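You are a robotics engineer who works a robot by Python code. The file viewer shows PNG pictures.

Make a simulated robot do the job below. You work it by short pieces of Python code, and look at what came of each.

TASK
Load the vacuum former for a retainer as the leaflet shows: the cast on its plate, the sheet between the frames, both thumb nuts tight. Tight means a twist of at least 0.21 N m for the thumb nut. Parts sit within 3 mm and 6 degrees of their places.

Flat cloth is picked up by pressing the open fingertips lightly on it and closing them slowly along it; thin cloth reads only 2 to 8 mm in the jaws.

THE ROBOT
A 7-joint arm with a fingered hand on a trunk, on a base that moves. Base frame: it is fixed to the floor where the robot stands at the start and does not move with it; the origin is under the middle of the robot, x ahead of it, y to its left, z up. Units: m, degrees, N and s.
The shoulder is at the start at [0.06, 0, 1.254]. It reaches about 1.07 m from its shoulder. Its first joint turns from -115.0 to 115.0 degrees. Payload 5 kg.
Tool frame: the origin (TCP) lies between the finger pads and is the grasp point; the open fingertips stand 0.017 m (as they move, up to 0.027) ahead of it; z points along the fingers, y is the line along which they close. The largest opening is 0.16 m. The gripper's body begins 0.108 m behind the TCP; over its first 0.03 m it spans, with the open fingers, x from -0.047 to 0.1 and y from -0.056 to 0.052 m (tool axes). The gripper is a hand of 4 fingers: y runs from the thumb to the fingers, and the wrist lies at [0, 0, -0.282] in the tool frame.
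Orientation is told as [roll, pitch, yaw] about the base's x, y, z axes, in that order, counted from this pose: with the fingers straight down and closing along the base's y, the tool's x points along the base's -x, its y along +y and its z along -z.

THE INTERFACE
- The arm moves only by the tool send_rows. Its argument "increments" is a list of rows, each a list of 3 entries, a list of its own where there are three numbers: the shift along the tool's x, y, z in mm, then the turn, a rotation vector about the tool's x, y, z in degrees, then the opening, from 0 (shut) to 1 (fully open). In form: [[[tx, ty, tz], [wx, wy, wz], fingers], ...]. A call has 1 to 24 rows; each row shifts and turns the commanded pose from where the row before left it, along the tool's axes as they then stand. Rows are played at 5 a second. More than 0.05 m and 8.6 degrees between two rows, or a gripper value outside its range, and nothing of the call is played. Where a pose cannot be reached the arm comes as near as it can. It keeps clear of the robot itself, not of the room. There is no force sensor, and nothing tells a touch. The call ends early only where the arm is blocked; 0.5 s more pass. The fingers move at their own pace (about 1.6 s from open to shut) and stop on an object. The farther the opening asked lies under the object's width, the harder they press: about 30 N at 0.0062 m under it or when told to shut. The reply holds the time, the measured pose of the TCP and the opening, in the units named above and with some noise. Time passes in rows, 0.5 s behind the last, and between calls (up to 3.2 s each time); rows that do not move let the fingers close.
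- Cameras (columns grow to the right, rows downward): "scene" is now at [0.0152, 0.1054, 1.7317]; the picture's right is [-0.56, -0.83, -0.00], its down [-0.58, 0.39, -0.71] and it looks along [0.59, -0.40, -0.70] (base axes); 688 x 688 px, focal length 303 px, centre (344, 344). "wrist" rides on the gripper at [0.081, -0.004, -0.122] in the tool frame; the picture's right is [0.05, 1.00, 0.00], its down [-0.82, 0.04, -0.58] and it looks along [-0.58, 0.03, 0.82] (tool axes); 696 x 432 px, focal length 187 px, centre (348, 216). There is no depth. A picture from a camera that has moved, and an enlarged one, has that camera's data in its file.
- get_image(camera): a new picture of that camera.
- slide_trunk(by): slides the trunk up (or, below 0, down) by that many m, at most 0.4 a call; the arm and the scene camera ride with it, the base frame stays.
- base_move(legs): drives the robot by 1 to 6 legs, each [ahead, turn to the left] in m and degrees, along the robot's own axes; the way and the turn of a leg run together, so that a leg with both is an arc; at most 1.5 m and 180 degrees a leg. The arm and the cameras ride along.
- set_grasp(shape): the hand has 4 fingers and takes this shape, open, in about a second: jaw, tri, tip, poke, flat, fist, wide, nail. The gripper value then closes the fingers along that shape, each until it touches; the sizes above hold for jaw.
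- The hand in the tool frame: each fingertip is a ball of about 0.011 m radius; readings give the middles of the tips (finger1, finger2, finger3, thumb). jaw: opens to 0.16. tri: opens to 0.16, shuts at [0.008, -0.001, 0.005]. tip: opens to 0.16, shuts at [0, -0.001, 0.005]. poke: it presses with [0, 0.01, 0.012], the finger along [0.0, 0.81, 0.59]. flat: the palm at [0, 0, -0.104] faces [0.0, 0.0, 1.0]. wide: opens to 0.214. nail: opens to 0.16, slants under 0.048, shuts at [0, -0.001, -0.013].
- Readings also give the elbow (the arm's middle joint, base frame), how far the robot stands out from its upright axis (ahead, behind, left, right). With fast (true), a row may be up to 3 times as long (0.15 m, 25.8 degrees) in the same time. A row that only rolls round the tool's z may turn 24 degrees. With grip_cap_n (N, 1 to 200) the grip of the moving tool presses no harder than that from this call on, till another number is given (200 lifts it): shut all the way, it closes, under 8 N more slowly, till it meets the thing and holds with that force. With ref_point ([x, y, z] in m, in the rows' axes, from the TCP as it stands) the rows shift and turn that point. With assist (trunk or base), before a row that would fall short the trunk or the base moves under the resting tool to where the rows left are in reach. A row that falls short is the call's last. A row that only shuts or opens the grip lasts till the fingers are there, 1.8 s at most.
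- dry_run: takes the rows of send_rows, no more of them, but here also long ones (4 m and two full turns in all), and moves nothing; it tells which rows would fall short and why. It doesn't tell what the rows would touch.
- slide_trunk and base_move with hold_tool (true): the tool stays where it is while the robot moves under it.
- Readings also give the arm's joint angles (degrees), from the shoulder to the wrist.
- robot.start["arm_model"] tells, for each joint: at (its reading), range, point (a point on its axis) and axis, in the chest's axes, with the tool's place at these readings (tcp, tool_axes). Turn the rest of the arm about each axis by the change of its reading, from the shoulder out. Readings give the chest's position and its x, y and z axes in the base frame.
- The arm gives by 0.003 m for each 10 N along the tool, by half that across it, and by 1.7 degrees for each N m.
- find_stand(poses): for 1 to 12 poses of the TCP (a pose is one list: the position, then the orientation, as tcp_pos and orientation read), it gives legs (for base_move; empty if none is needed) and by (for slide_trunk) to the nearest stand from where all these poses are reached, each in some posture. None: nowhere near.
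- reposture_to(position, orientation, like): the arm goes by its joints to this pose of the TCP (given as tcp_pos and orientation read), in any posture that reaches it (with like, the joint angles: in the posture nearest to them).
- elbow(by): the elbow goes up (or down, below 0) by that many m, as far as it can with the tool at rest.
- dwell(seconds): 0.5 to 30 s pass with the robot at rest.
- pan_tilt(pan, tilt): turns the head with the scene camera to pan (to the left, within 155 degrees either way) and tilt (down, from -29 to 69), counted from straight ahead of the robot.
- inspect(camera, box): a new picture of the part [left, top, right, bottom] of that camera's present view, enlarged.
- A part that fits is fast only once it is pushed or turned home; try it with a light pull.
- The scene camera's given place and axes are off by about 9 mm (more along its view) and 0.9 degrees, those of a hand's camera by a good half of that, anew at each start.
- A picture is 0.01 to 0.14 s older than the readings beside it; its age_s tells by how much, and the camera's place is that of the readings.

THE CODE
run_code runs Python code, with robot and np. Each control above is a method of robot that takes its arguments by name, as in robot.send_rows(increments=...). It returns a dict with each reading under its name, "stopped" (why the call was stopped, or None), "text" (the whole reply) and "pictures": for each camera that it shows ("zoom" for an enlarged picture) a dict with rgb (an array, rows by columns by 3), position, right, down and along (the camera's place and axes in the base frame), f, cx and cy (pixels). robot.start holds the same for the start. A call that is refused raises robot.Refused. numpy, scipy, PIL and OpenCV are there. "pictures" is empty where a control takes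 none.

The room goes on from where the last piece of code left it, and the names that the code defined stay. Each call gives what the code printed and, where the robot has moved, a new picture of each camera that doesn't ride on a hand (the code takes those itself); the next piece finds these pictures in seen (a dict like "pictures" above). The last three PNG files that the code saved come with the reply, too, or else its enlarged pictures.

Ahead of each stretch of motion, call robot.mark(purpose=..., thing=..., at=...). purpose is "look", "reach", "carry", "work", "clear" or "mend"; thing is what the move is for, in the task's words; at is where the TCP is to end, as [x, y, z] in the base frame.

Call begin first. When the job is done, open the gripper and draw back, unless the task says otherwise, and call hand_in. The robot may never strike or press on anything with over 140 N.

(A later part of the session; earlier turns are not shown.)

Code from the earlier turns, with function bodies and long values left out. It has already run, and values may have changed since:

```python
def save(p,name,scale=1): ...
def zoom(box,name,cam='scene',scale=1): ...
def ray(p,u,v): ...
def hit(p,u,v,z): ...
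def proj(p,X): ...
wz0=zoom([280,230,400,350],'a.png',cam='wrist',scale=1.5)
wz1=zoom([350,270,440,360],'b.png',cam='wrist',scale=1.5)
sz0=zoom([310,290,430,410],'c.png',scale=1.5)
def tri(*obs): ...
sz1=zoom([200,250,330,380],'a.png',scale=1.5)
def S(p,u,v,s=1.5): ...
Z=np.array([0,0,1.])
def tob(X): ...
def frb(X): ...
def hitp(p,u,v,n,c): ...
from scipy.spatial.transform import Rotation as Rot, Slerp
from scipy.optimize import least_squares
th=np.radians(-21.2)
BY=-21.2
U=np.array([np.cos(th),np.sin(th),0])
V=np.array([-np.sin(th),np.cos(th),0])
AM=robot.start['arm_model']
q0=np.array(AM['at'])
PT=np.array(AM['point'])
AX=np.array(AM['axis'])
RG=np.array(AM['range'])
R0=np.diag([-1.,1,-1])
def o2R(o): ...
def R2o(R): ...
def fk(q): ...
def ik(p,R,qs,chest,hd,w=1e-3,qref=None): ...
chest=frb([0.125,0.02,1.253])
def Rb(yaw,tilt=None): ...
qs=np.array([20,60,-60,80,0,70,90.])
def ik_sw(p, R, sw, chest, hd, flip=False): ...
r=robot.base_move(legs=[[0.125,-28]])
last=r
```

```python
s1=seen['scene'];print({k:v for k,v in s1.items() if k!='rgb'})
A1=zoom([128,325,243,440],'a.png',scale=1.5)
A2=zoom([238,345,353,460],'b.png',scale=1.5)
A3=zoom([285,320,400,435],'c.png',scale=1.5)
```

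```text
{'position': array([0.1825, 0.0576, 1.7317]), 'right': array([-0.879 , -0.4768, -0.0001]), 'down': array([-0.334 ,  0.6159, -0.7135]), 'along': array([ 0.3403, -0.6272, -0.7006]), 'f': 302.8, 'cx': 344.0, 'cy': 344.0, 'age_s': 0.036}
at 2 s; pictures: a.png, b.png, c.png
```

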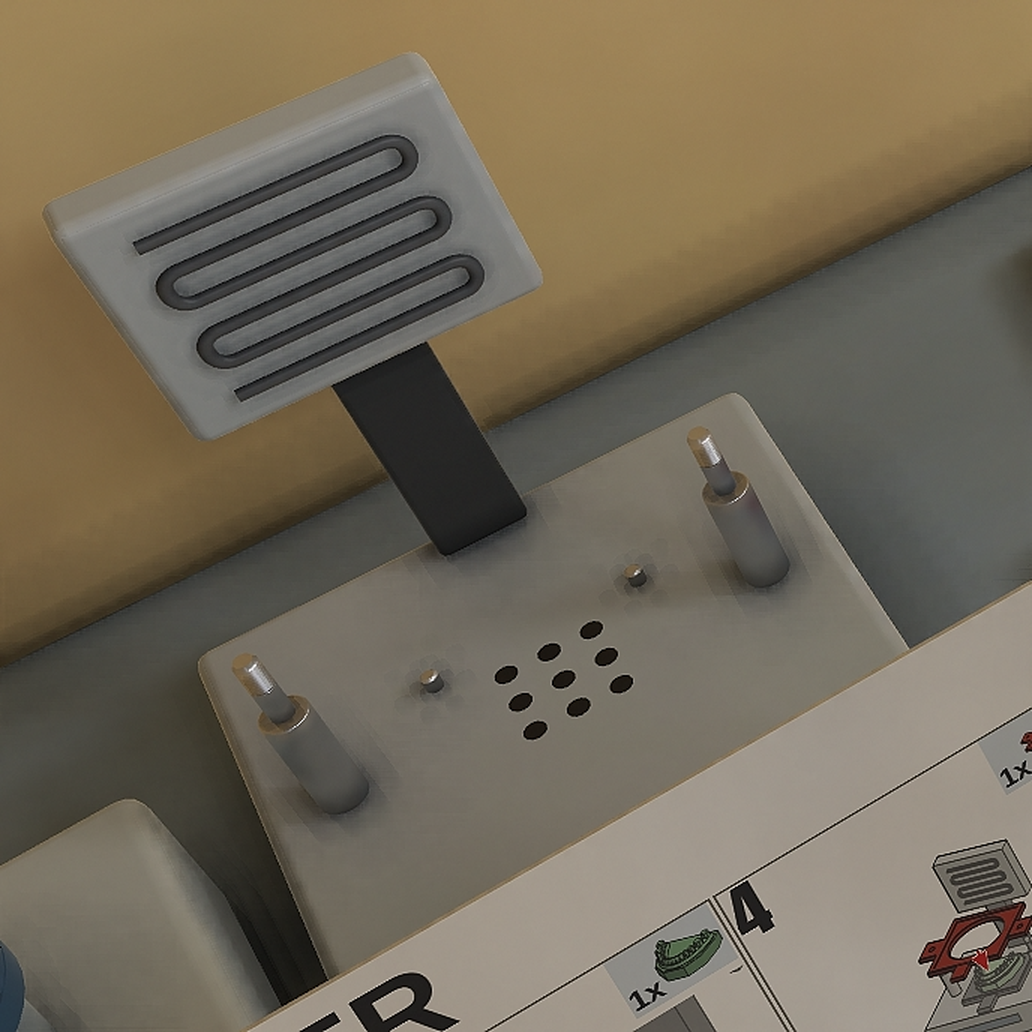

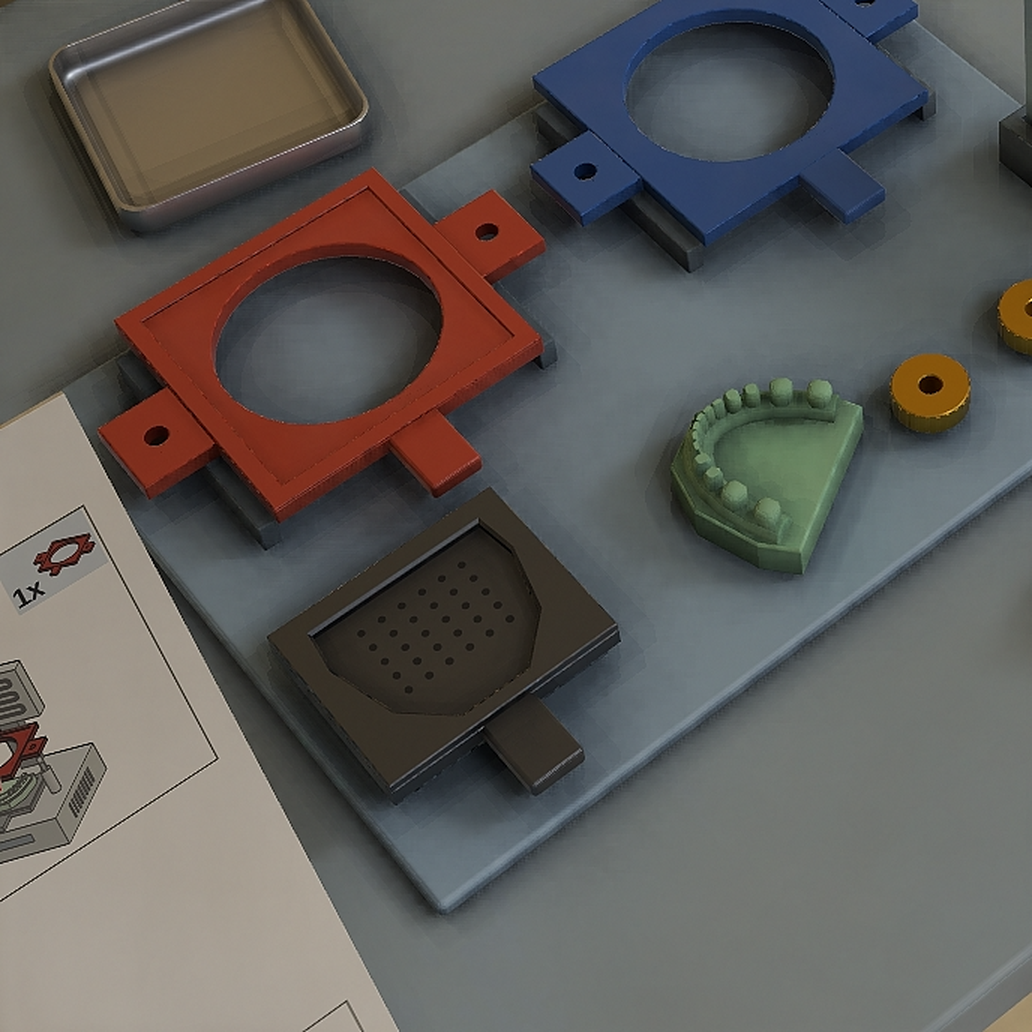

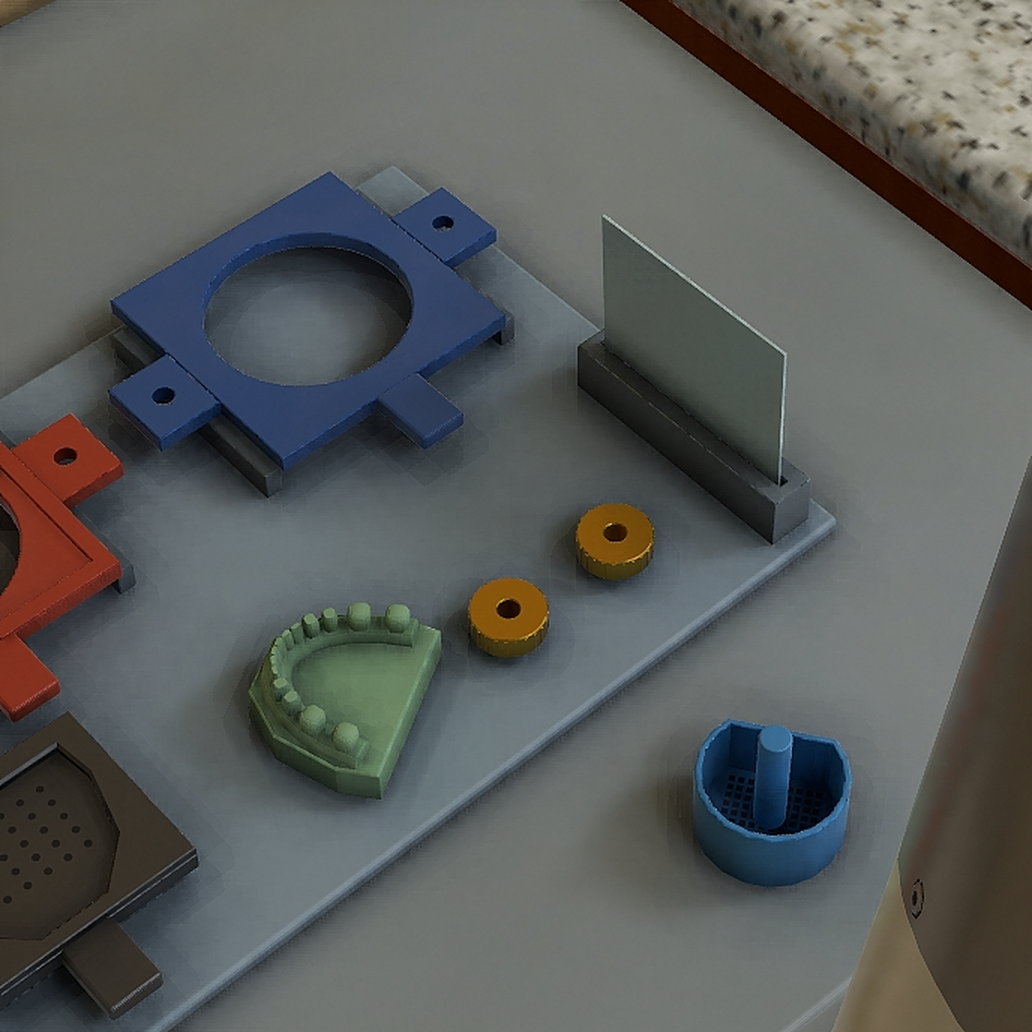

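```python
PICS={}
def reg(name,p,cam): p['cam']=cam;PICS[name]=p;return p
for n,p,c in [('sz0',sz0,'s'),('sz1',sz1,'s'),('wz0',wz0,'w'),('wz1',wz1,'w'),('A1',A1,'s'),('A2',A2,'s'),('A3',A3,'s')]: reg(n,p,c)
r=robot.get_image(camera='wrist');w1=reg('w1',r['pictures']['wrist'],'w');print({k:v for k,v in w1.items() if k!='rgb'})
c=proj(w1,frb([[0.63,-0.075,0.92],[0.79,-0.38,0.92],[0.875,0.13,0.96]]));print(c)
save(w1,'a.png',1.5)
chest=np.array([0.1208,-0.0295,1.254]);HD=-27.35
qa=np.array(last['joint angles'])
qb,e,P=ik_sw(frb([0.635,-0.10,1.12]),Rb(90),50,chest,HD);print(qb.round(0),e)
C=Rot.from_euler('z',HD,degrees=True).as_matrix()
for s in np.linspace(0,1,11):
    t,R,P=fk(qa+(qb-qa)*s);print(round(s,1),tob(C@t+chest),R2o(C@R).round(0),tob(C@P[3]+chest))
```

```text
{'position': array([-0.1881, -0.3957,  1.3493]), 'right': array([ 0.4134,  0.9105, -0.0005]), 'down': array([ 0.7427, -0.3369,  0.5788]), 'along': array([ 0.5268, -0.2397, -0.8155]), 'f': 187.2, 'cx': 348.0, 'cy': 216.0, 'age_s': 0.046, 'cam': 'w'}
[[451.5578 287.2386]
 [371.4744 311.1474]
 [488.3771 326.9126]]
[  70.   47.   85.  115.  -75.   83. -174.] 4.102963424605149e-10
0.0 [ 0.0492 -0.4421  1.226 ] [  0.   0. -27.] [ 0.2234 -0.1071  1.6228]
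0.1 [ 0.1168 -0.4395  1.1805] [ 9. -1. 18.] [ 0.2395 -0.1287  1.613 ]
0.2 [ 0.1802 -0.4259  1.1378] [ 12. -12.  62.] [ 0.2543 -0.1486  1.602 ]
0.3 [ 0.2404 -0.4035  1.0999] [  1. -23. 109.] [ 0.2674 -0.1668  1.5901]
0.4 [ 0.2987 -0.3741  1.0682] [-17. -22. 160.] [ 0.2786 -0.1832  1.5778]
0.5 [ 0.3564 -0.3388  1.0443] [ -29.   -7. -154.] [ 0.2876 -0.198   1.5656]
0.6 [ 0.4144 -0.2982  1.0301] [ -26.   12. -112.] [ 0.2941 -0.2114  1.5539]
0.7 [ 0.4728 -0.2529  1.0279] [-12.  23. -65.] [ 0.2978 -0.2238  1.5429]
0.8 [ 0.5307 -0.2037  1.0405] [  5.  19. -17.] [ 0.2986 -0.2355  1.5328]
0.9 [ 0.586  -0.1519  1.0704] [ 8.  7. 27.] [ 0.2963 -0.2468  1.5233]
1.0 [ 0.635 -0.1    1.12 ] [ 0.  0. 69.] [ 0.2909 -0.2582  1.5143]
at 2 s; pictures: a.png
```

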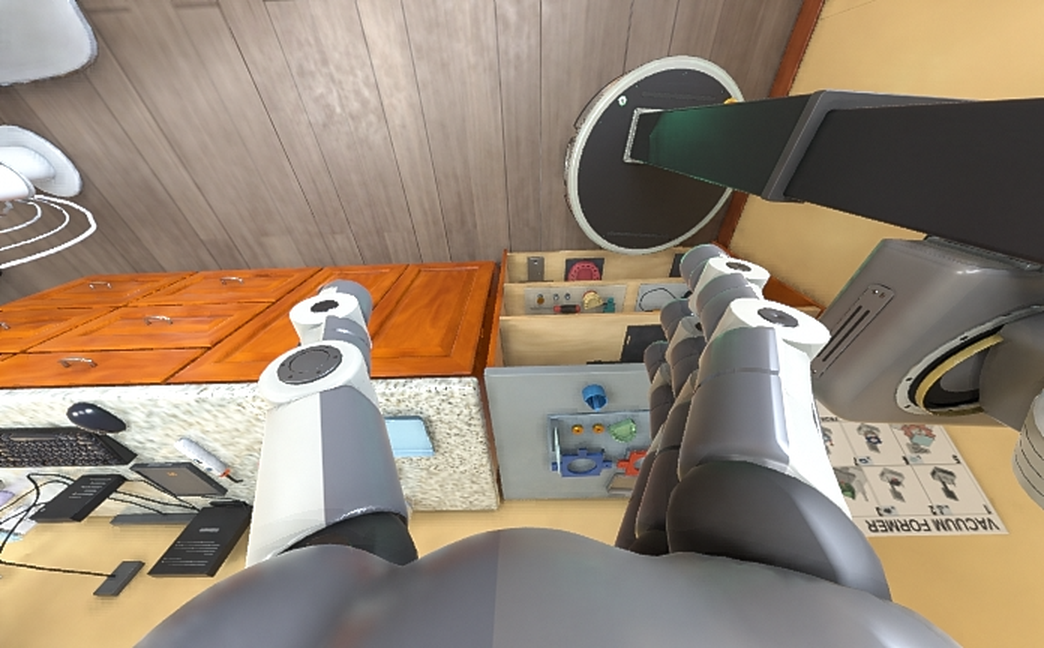

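```python
for tgt,sw in [([0.635,-0.12,1.10],45),([0.635,-0.12,1.05],45),([0.635,-0.15,1.15],60)]:
  qb,e,P=ik_sw(frb(tgt),Rb(90),sw,chest,HD,flip=True);print(qb.round(0),e)
  a=C@fk(qa)[0]+chest;b=frb(tgt)
  for s in np.linspace(0,1,11):
    t,R,P=fk(qa+(qb-qa)*s);t=C@t+chest;d=(b-a)/np.linalg.norm(b-a)
    print(round(s,1),tob(t),tob((C@R)[:,2]).round(2),tob((C@R)[:,0]).round(2),round(np.linalg.norm((t-a)-d*((t-a)@d)),3))
for n,p,y in [('plate',[0.63,-0.075,0.915],90),('former',[0.86,0.13,0.96],90),('cast',[0.63,-0.21,0.91],-55),('red',[0.73,-0.115,0.92],90),('blue',[0.73,-0.31,0.92],90),('nutL',[0.875,0.205,1.03],0),('nutR',[0.875,0.06,1.03],0)]:
  for sw in(30,60,90):
    q,e,P=ik_sw(frb(p),Rb(y),sw,chest,HD,True);print(n,sw,q.round(0),round(e,3),tob(P[3]))
```

```text
[ 69.  44.  78. 115. 152. -76.  46.] 1.7115398803381512e-11
0.0 [ 0.0492 -0.4421  1.226 ] [ 0.  0. -1.] [-0.99  0.11  0.  ] 0.0
0.1 [ 0.1621 -0.5231  1.1853] [ 0.1  -0.17 -0.98] [-0.97 -0.23 -0.06] 0.129
0.2 [ 0.2846 -0.5739  1.1524] [ 0.23 -0.3  -0.93] [-0.87 -0.48 -0.06] 0.233
0.3 [ 0.4013 -0.5947  1.1274] [ 0.34 -0.39 -0.85] [-0.78 -0.63 -0.02] 0.308
0.4 [ 0.5011 -0.5886  1.1068] [ 0.41 -0.46 -0.79] [-0.71 -0.7   0.04] 0.351
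0.5 [ 0.5784 -0.5583  1.0869] [ 0.43 -0.49 -0.76] [-0.68 -0.73  0.09] 0.362
0.6 [ 0.6325 -0.5045  1.0665] [ 0.39 -0.49 -0.78] [-0.65 -0.75  0.14] 0.342
0.7 [ 0.6647 -0.4277  1.0497] [ 0.33 -0.43 -0.84] [-0.59 -0.78  0.17] 0.293
0.8 [ 0.6761 -0.3312  1.0447] [ 0.24 -0.32 -0.92] [-0.48 -0.86  0.18] 0.215
0.9 [ 0.6663 -0.224   1.0602] [ 0.13 -0.16 -0.98] [-0.28 -0.95  0.12] 0.115
1.0 [ 0.6351 -0.1201  1.1   ] [ 0.  0. -1.] [ 0. -1. -0.] 0.0
[ 66.  47.  73. 117. 146. -70.  47.] 2.5519284211242727e-13
0.0 [ 0.0492 -0.4421  1.226 ] [ 0.  0. -1.] [-0.99  0.11  0.  ] 0.0
0.1 [ 0.1589 -0.5183  1.1822] [ 0.09 -0.15 -0.98] [-0.97 -0.23 -0.06] 0.123
0.2 [ 0.2775 -0.5655  1.1438] [ 0.21 -0.27 -0.94] [-0.88 -0.48 -0.06] 0.222
0.3 [ 0.3914 -0.5836  1.1115] [ 0.32 -0.35 -0.88] [-0.77 -0.64 -0.03] 0.293
0.4 [ 0.49   -0.5756  1.0837] [ 0.39 -0.41 -0.82] [-0.7  -0.72  0.03] 0.334
0.5 [ 0.5678 -0.5444  1.0577] [ 0.41 -0.44 -0.79] [-0.65 -0.75  0.08] 0.345
0.6 [ 0.6231 -0.4912  1.0329] [ 0.39 -0.44 -0.81] [-0.61 -0.78  0.13] 0.326
0.7 [ 0.6567 -0.4168  1.0128] [ 0.33 -0.39 -0.86] [-0.55 -0.82  0.16] 0.279
0.8 [ 0.6696 -0.3242  1.0044] [ 0.24 -0.29 -0.93] [-0.44 -0.88  0.17] 0.205
0.9 [ 0.6622 -0.2213  1.0153] [ 0.13 -0.15 -0.98] [-0.26 -0.96  0.12] 0.109
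1.0 [ 0.6351 -0.1201  1.05  ] [ 0. -0. -1.] [-0. -1.  0.] 0.0
[ 75.  54.  92. 110. 153. -95.  55.] 6.157442891242761e-10
0.0 [ 0.0492 -0.4421  1.226 ] [ 0.  0. -1.] [-0.99  0.11  0.  ] 0.0
0.1 [ 0.1633 -0.5316  1.179 ] [ 0.08 -0.18 -0.98] [-0.97 -0.24 -0.03] 0.137
0.2 [ 0.2903 -0.5875  1.138 ] [ 0.2  -0.32 -0.93] [-0.87 -0.49 -0.02] 0.248
0.3 [ 0.4119 -0.6095  1.1054] [ 0.31 -0.42 -0.85] [-0.78 -0.63  0.02] 0.325
0.4 [ 0.5144 -0.6013  1.0799] [ 0.38 -0.49 -0.79] [-0.73 -0.68  0.07] 0.366
0.5 [ 0.5914 -0.567   1.0584] [ 0.38 -0.53 -0.76] [-0.71 -0.69  0.12] 0.373
0.6 [ 0.6429 -0.5082  1.0414] [ 0.34 -0.52 -0.79] [-0.7  -0.7   0.16] 0.348
0.7 [ 0.6717 -0.4273  1.0346] [ 0.27 -0.45 -0.86] [-0.64 -0.74  0.19] 0.293
0.8 [ 0.6798 -0.3311  1.0474] [ 0.18 -0.31 -0.93] [-0.52 -0.83  0.18] 0.211
0.9 [ 0.6675 -0.2331  1.0865] [ 0.09 -0.15 -0.98] [-0.31 -0.94  0.12] 0.11
1.0 [ 0.635  -0.1501  1.15  ] [ 0. -0. -1.] [ 0. -1.  0.] 0.0
plate 30 [ 42.  47.  43. 120. 135. -43.  46.] 0.0 [ 0.4055 -0.1942  1.4992]
plate 60 [ 59.  68.  68. 120. 119. -71.  68.] 0.0 [ 0.3695 -0.3057  1.3837]
plate 90 [  65.   94.   84.  120.  117. -104.   82.] 0.0 [ 0.342  -0.3439  1.2261]
former 30 [  3.  61.  35.  69. 164. -70.  48.] 0.0 [ 0.5373 -0.0228  1.4109]
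former 60 [ 15.  74.  64.  69. 140. -87.  66.] 0.0 [ 0.5481 -0.0908  1.342 ]
former 90 [  19.   91.   89.   69.  124. -108.   79.] 0.0 [ 0.5509 -0.1159  1.248 ]
cast 30 [ 53.  50.  41. 112. 140. -45. 171.] 0.0 [ 0.3648 -0.2473  1.4822]
cast 60 [  70.   70.   66.  112.  122.  -72. -167.] 0.0 [ 0.3039 -0.3401  1.3728]
cast 90 [  77.   94.   84.  112.  117. -104. -153.] 0.0 [ 0.2693 -0.3681  1.2235]
red 30 [ 36.  53.  39. 100. 148. -52.  34.] 0.0 [ 0.4434 -0.1893  1.4632]
red 60 [ 52.  71.  66. 100. 128. -75.  55.] 0.0 [ 0.4121 -0.2845  1.3639]
red 90 [  57.   93.   86.  100.  119. -105.   70.] 0.0 [ 0.3917 -0.3172  1.2283]
blue 30 [ 47.  59.  36.  83. 156. -60.  11.] 0.0 [ 0.4095 -0.2554  1.4261]
blue 60 [ 61.  74.  64.  83. 133. -79.  30.] 0.0 [ 0.3611 -0.3243  1.3424]
blue 90 [  66.   94.   87.   83.  120. -105.   44.] 0.0 [ 0.3375 -0.3461  1.2282]
nutL 30 [ -6.  61.  35.  58. 172. -83. 144.] 0.0 [0.5364 0.0298 1.4151]
nutL 60 [  4.  72.  65.  58. 148. -96. 160.] 0.0 [ 0.5559 -0.0231  1.3591]
nutL 90 [   7.   86.   92.   58.  130. -115.  173.] 0.0 [ 0.5674 -0.0412  1.2826]
nutR 30 [  9.  57.  36.  66. 169. -79. 134.] 0.0 [ 0.5191 -0.0561  1.4381]
nutR 60 [ 20.  70.  67.  66. 146. -94. 151.] 0.0 [ 0.5294 -0.1215  1.3724]
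nutR 90 [  23.   86.   93.   66.  131. -115.  165.] 0.0 [ 0.5385 -0.145   1.2826]
at 2 s; pictures: none, as the robot has not moved
```

```python
def Rt(yaw,tilt=0):  # tilt>0: tool z swings toward the camera side
    return Rb(yaw)@Rot.from_euler('y',tilt,degrees=True).as_matrix()
print(tob(Rt(90,60)[:,2]),tob(Rt(0,-30)[:,2]))
for n,p,y,t in [('sheet',[0.65,-0.385,0.975],90,60),('sheet',[0.65,-0.385,0.975],90,75),('sheetup',[0.65,-0.385,1.05],90,60),('mid',[0.75,-0.15,1.12],45,15),('sheetp',[0.855,0.13,1.02],0,-30),('sheetp',[0.855,0.13,1.02],0,-15),('nutp',[0.63,-0.27,0.905],90,0)]:
  for sw in(0,30,60,90):
    out=[]
    for fl in (True,False):
        q,e,P=ik_sw(frb(p),Rt(y,t),sw,chest,HD,fl);out.append(q.round(0))
    print(n,t,sw,out[0],out[1][4:],round(e,3),tob(P[3]).round(2))
```

```text
[-0.    -0.866 -0.5  ] [ 0.5    0.    -0.866]
sheet 60 0 [ 12.  50.   0. 110. 102. -66.  85.] [-114.   66. -131.] 0.0 [ 0.49 -0.09  1.47]
sheet 60 30 [ 41.  58.  35. 110.  98. -95.  90.] [-140.   95. -148.] 0.0 [ 0.43 -0.23  1.43]
sheet 60 60 [  59.   76.   59.  110.   96. -126.   94.] [-173.  126. -175.] 0.0 [ 0.37 -0.32  1.33]
sheet 60 90 [  69.   99.   77.  110.   96. -158.   98.] [138. 158. 140.] 0.0 [ 0.32 -0.35  1.19]
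sheet 75 0 [  9.  59.   0. 107. 104. -85. 101.] [-126.   85. -129.] 0.0 [ 0.52 -0.08  1.42]
sheet 75 30 [  35.   65.   30.  107.  101. -116.  107.] [-157.  116. -151.] 0.0 [ 0.47 -0.22  1.38]
sheet 75 60 [  54.   82.   54.  107.  101. -149.  114.] [159. 149. 171.] 0.0 [ 0.4  -0.31  1.29]
sheet 75 90 [ 65. 103.  71. 107. -80. 180. -62.] [-80. 180. -62.] 0.0 [ 0.34 -0.33  1.15]
sheetup 60 0 [ 12.  40.   0. 113. 107. -65.  77.] [-109.   65. -139.] 0.0 [ 0.45 -0.08  1.52]
sheetup 60 30 [ 46.  49.  41. 113. 103. -96.  84.] [-135.   96. -154.] 0.0 [ 0.4  -0.22  1.48]
sheetup 60 60 [  63.   70.   66.  113.  102. -129.   90.] [-170.  129.  178.] 0.0 [ 0.35 -0.32  1.37]
sheetup 60 90 [ 69.  94.  84. 113. -58. 180. -65.] [-58. 180. -65.] 0.0 [ 0.32 -0.35  1.22]
mid 15 0 [   4.   37.    0.   81. -168.  -85.   65.] [ -37.   85. -164.] 0.0 [ 0.44 -0.04  1.54]
mid 15 30 [ 32.  44.  45.  81. 169. -96.  87.] [ -69.   96. -151.] 0.0 [ 0.43 -0.15  1.51]
mid 15 60 [  44.   61.   75.   81.  155. -117.  109.] [-103.  117. -150.] 0.0 [ 0.43 -0.23  1.43]
mid 15 90 [  46.   81.   98.   81.  157. -151.  138.] [-149.  151. -168.] 0.0 [ 0.45 -0.26  1.32]
sheetp -30 0 [-19.  37.   0. 104. 152. -14. 136.] [-35.  14. -51.] 0.0 [0.44 0.07 1.54]
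sheetp -30 30 [ 15.  46.  44. 104. 107. -38. 175.] [-92.  38. -24.] 0.0 [ 0.47 -0.07  1.5 ]
sheetp -30 60 [  30.   66.   71.  104.   97.  -65. -177.] [-119.   65.  -33.] 0.0 [ 0.5  -0.17  1.4 ]
sheetp -30 90 [  33.   89.   91.  104.   91.  -93. -175.] [-144.   93.  -51.] 0.0 [ 0.51 -0.21  1.26]
sheetp -15 0 [ -17.   42.    0.   89. -175.  -41.  116.] [-16.  41. -85.] 0.0 [0.46 0.07 1.52]
sheetp -15 30 [ 10.  49.  41.  89. 144. -52. 148.] [-63.  52. -60.] 0.0 [ 0.49 -0.05  1.48]
sheetp -15 60 [ 24.  67.  70.  89. 123. -75. 166.] [-99.  75. -55.] 0.0 [ 0.51 -0.14  1.4 ]
sheetp -15 90 [  27.   87.   93.   89.  111. -101.  177.] [-131.  101.  -66.] 0.0 [ 0.53 -0.17  1.27]
nutp 0 0 [  26.   44.    0.  106. -171.  -35.  -23.] [ -9.  35. 139.] 0.0 [ 0.43 -0.15  1.51]
nutp 0 30 [ 57.  52.  39. 106. 143. -47.  18.] [-62.  47. 173.] 0.0 [ 0.35 -0.27  1.47]
nutp 0 60 [ 73.  71.  65. 106. 123. -73.  39.] [-97.  73. 179.] 0.0 [ 0.29 -0.35  1.36]
nutp 0 90 [  80.   94.   84.  106.  117. -103.   53.] [-128.  103.  168.] 0.0 [ 0.25 -0.37  1.22]
at 2 s; pictures: none, as the robot has not moved
```

```python
def pathinfo(qb):
    T=np.array([C@fk(qa+(qb-qa)*s)[0]+chest for s in np.linspace(0,1,21)])
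    a,b=T[0],T[-1];d=(b-a)/np.linalg.norm(b-a)
    dev=np.linalg.norm((T-a)-np.outer((T-a)@d,d),axis=1).max()
    return round(dev,3),round(T[:,2].min(),3),round(np.linalg.norm(np.diff(T,axis=0),axis=1).sum(),3)
for tgt in ([0.62,-0.2,1.10],[0.62,-0.3,1.12],[0.6,-0.38,1.15]):
  for lean in (0,20,35):
    for sw in (10,25):
      R=Rot.from_rotvec(-V*np.radians(lean)).as_matrix()@Rb(80)
      qb,e,P=ik_sw(frb(tgt),R,sw,chest,HD,flip=True);print(tgt,lean,sw,qb.round(0),pathinfo(qb))
```

```text
[0.62, -0.2, 1.1] 0 10 [  44.   21.   28.  112. -177.  -59.   11.] (np.float64(0.365), np.float64(1.1), np.float64(1.203))
[0.62, -0.2, 1.1] 0 25 [ 66.  29.  57. 112. 167. -64.  27.] (np.float64(0.349), np.float64(1.092), np.float64(0.997))
[0.62, -0.2, 1.1] 20 10 [  67.   14.   45.  128. -172.  -29.  -14.] (np.float64(0.299), np.float64(1.1), np.float64(1.05))
[0.62, -0.2, 1.1] 20 25 [ 88.  25.  72. 128. 157. -33.  16.] (np.float64(0.277), np.float64(1.096), np.float64(0.891))
[0.62, -0.2, 1.1] 35 10 [  81.   12.   53.  138. -116.  -14.  -81.] (np.float64(0.215), np.float64(1.1), np.float64(0.855))
[0.62, -0.2, 1.1] 35 25 [100.  25.  76. 138. 152.  -9.   3.] (np.float64(0.226), np.float64(1.098), np.float64(0.823))
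[0.62, -0.3, 1.12] 0 10 [  48.   25.   23.  101. -174.  -66.    2.] (np.float64(0.362), np.float64(1.12), np.float64(1.183))
[0.62, -0.3, 1.12] 0 25 [ 67.  32.  50. 101. 171. -71.  16.] (np.float64(0.342), np.float64(1.113), np.float64(0.954))
[0.62, -0.3, 1.12] 20 10 [  65.   18.   33.  116. -164.  -39.  -25.] (np.float64(0.301), np.float64(1.12), np.float64(1.039))
[0.62, -0.3, 1.12] 20 25 [ 88.  27.  62. 116. 170. -41.  -2.] (np.float64(0.28), np.float64(1.112), np.float64(0.858))
[0.62, -0.3, 1.12] 35 10 [  76.   16.   37.  126. -129.  -26.  -70.] (np.float64(0.242), np.float64(1.12), np.float64(0.903))
[0.62, -0.3, 1.12] 35 25 [  99.   27.   65.  126. -172.  -20.  -35.] (np.float64(0.258), np.float64(1.114), np.float64(0.962))
[0.6, -0.38, 1.15] 0 10 [  53.   28.   21.   92. -170.  -73.   -5.] (np.float64(0.36), np.float64(1.15), np.float64(1.171))
[0.6, -0.38, 1.15] 0 25 [ 71.  34.  47.  92. 176. -78.   8.] (np.float64(0.339), np.float64(1.142), np.float64(0.921))
[0.6, -0.38, 1.15] 20 10 [  68.   21.   28.  107. -159.  -49.  -31.] (np.float64(0.311), np.float64(1.15), np.float64(1.035))
[0.6, -0.38, 1.15] 20 25 [ 89.  29.  57. 107. 179. -50. -13.] (np.float64(0.287), np.float64(1.137), np.float64(0.836))
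[0.6, -0.38, 1.15] 35 10 [  78.   19.   31.  116. -134.  -38.  -64.] (np.float64(0.265), np.float64(1.15), np.float64(0.933))
[0.6, -0.38, 1.15] 35 25 [ 100.   28.   60.  116. -164.  -32.  -43.] (np.float64(0.266), np.float64(1.148), np.float64(0.952))
at 2 s; pictures: none, as the robot has not moved
```

```python
from scipy.optimize import minimize
qe,e,P=ik_sw(frb([0.635,-0.11,1.06]),Rb(90),45,chest,HD,flip=True);print(qe.round(0))
def seg(q1,q2,n=9): return np.array([C@fk(q1+(q2-q1)*s)[0]+chest for s in np.linspace(0,1,n)])
def cost(x):
    qm=np.r_[x[:5],-22,x[5]]
    T=np.r_[seg(qa,qm),seg(qm,qe)]
    return np.linalg.norm(np.diff(T,axis=0),axis=1).sum()+0.002*(np.linalg.norm(qm-qa)+np.linalg.norm(qe-qm))+20*(np.clip(1.06-T[:,2],0,1)**2).sum()*10+30*max(0,1.13-T[8,2])**2+0.01*max(0,x[3]-135)**2
s=minimize(cost,[62,30,30,125,100,75],method='Nelder-Mead',options=dict(maxfev=900))
qm=np.r_[s.x[:5],-22,s.x[5]];print(qm.round(0),s.fun)
for q1,q2 in((qa,qm),(qm,qe)):
  for s_ in np.linspace(0,1,6):
    t,R,P=fk(q1+(q2-q1)*s_);print(tob(C@t+chest),tob((C@R)[:,2]).round(2),tob((C@R)[:,0]).round(2),tob(C@P[3]+chest).round(2))
```

```text
[ 66.  46.  74. 117. 147. -71.  48.]
[ 79.  11.  47. 135.  88. -22.  77.] 1.4893604584839293
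[ 0.0492 -0.4421  1.226 ] [ 0.  0. -1.] [-0.99  0.11  0.  ] [ 0.22 -0.11  1.62]
[ 0.1945 -0.508   1.1727] [ 0.18 -0.18 -0.97] [-0.94 -0.31 -0.11] [ 0.22 -0.11  1.62]
[ 0.3386 -0.5279  1.1493] [ 0.34 -0.32 -0.88] [-0.8  -0.59 -0.09] [ 0.22 -0.11  1.62]
[ 0.4539 -0.5069  1.1421] [ 0.42 -0.42 -0.8 ] [-0.68 -0.73  0.03] [ 0.22 -0.11  1.62]
[ 0.5261 -0.454   1.1363] [ 0.42 -0.5  -0.76] [-0.59 -0.79  0.19] [ 0.22 -0.1   1.63]
[ 0.5505 -0.3793  1.1257] [ 0.34 -0.55 -0.77] [-0.45 -0.81  0.38] [ 0.22 -0.09  1.63]
[ 0.5505 -0.3793  1.1257] [ 0.34 -0.55 -0.77] [-0.45 -0.81  0.38] [ 0.22 -0.09  1.63]
[ 0.5856 -0.3507  1.1062] [ 0.31 -0.5  -0.81] [-0.4  -0.84  0.37] [ 0.23 -0.13  1.61]
[ 0.6121 -0.3076  1.0855] [ 0.26 -0.43 -0.87] [-0.34 -0.88  0.33] [ 0.25 -0.17  1.59]
[ 0.6294 -0.251   1.0676] [ 0.19 -0.32 -0.93] [-0.26 -0.93  0.27] [ 0.27 -0.2   1.57]
[ 0.637  -0.1835  1.0576] [ 0.1  -0.17 -0.98] [-0.14 -0.98  0.16] [ 0.29 -0.23  1.54]
[ 0.6351 -0.1101  1.06  ] [ 0. -0. -1.] [-0. -1.  0.] [ 0.31 -0.25  1.51]
at 2 s; pictures: none, as the robot has not moved
```

```python
def brief(r):
    global last; last=r
    print('t',r['time'],'tcp_b',tob(r['tcp_pos']),'ori',r['orientation'],'w',r['grip_width'],'q',r['joint angles'],'elb',tob(r['elbow']).round(2),'chz',r['chest position'][2],'stop',r['stopped'])
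def wz(name,Xb,size=72,fn=None,scale=1.5,cam='wrist'):
    full=robot.get_image(camera=cam)['pictures'][cam]
    c=proj(full,frb(Xb));H,W=full['rgb'].shape[:2]
    sw_=size*W/H if cam=='wrist' else size
    l=int(np.clip(c[0]-sw_/2,0,W-sw_));t=int(np.clip(c[1]-size/2,0,H-size))
    p=robot.inspect(camera=cam,box=[l,t,int(l+sw_),int(t+size)])['pictures']['zoom']
    reg(name,p,cam[0])
    if fn: save(p,fn,scale)
    return p
t,R,_=fk(qm)
r=robot.reposture_to(position=(C@t+chest).tolist(),orientation=R2o(C@R).tolist(),like=qm.tolist());brief(r)
w2=reg('w2',robot.get_image(camera='wrist')['pictures']['wrist'],'w');save(w2,'a.png',1.5)
```

```text
t 6.4 tcp_b [ 0.5508 -0.3786  1.1257] ori [-34.3, 22.6, 39.7] w 0.1598 q [75.3, 10.6, 43.1, 135.3, 86.5, -21.3, 78.8] elb [ 0.23 -0.08  1.63] chz 1.2546 stop None
at 6 s; pictures: scene, a.png
```

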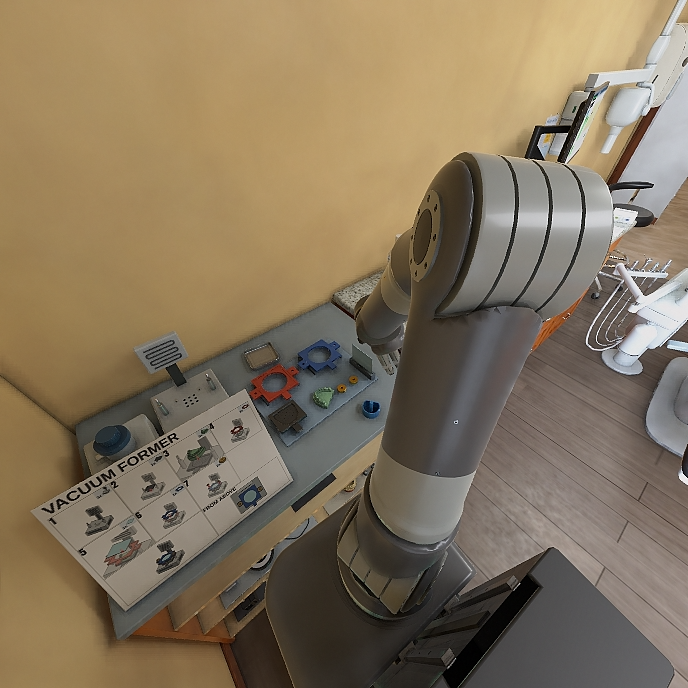

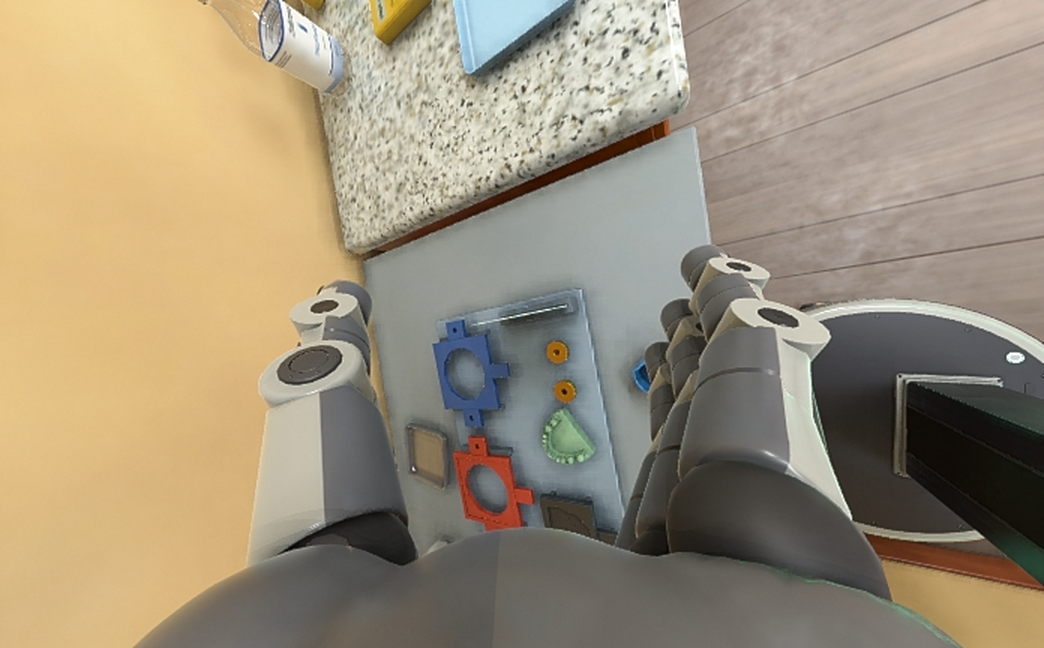

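```python
wz('w2a',[0.72,-0.33,0.92],size=100,fn='a.png')
wz('w2b',[0.71,-0.18,0.92],size=100,fn='b.png')
r=robot.reposture_to(position=frb([0.635,-0.11,1.06]).tolist(),orientation=R2o(Rb(90)).tolist(),like=qe.tolist());brief(r)
w3=reg('w3',robot.get_image(camera='wrist')['pictures']['wrist'],'w');save(w3,'c.png',1.5)
```

```text
t 9.2 tcp_b [ 0.6349 -0.1091  1.0606] ori [0.1, 0.1, 69.1] w 0.1598 q [65.4, 45.7, 73.6, 116.8, 147.4, -71.0, 47.5] elb [ 0.31 -0.25  1.52] chz 1.2543 stop None
at 9 s; pictures: scene, a.png, b.png, c.png
```

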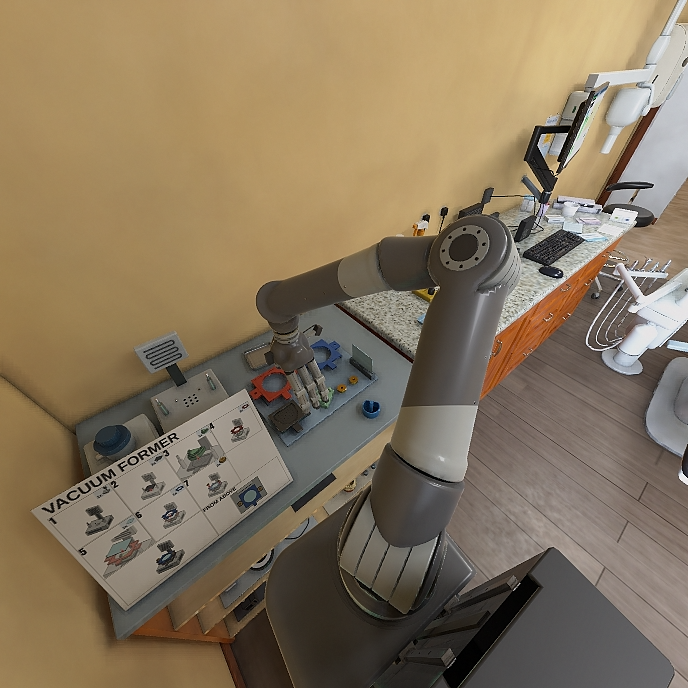

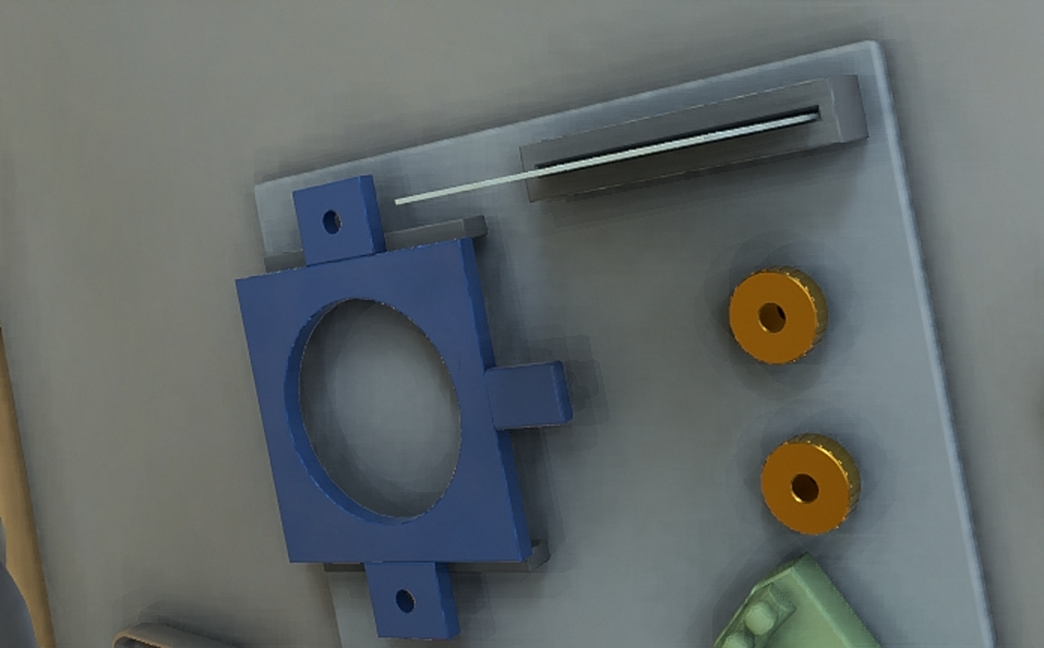

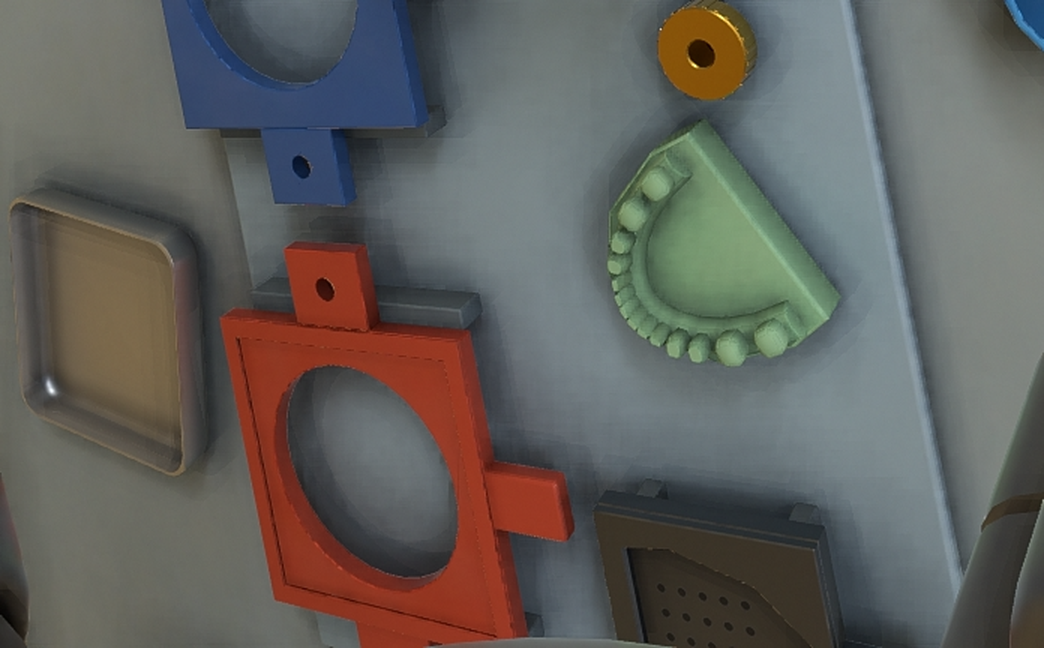

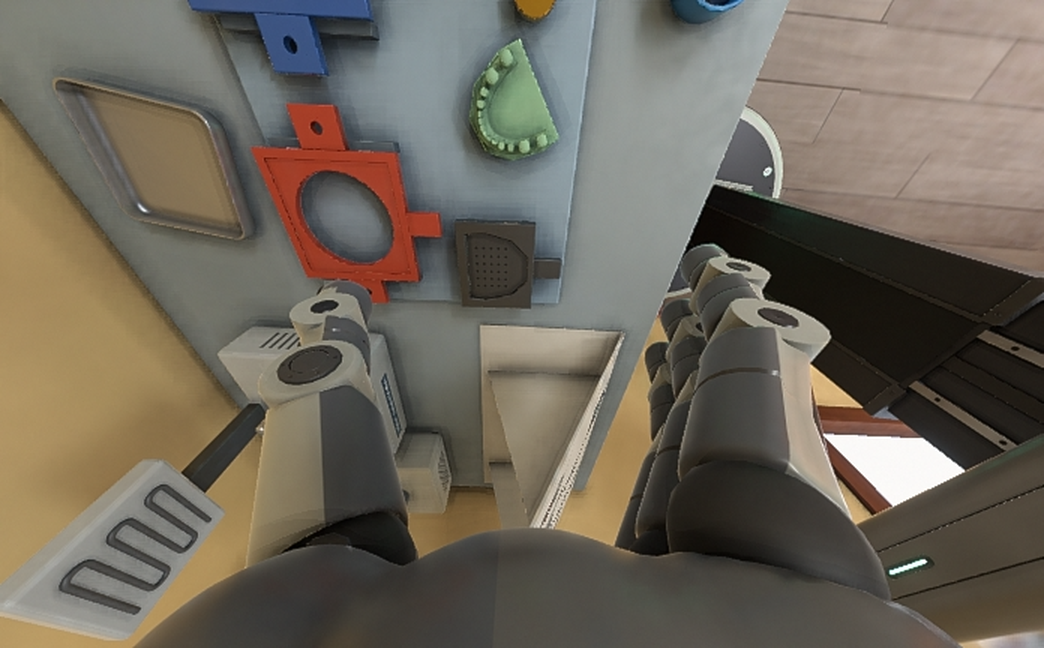

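```python
wz('w3a',[0.645,-0.077,0.92],size=72,fn='a.png')
wz('w3b',[0.635,-0.22,0.91],size=110,fn='b.png')
wz('w3c',[0.78,-0.18,0.92],size=200,fn='c.png')
```

```text
at 9 s; pictures: a.png, b.png, c.png
```

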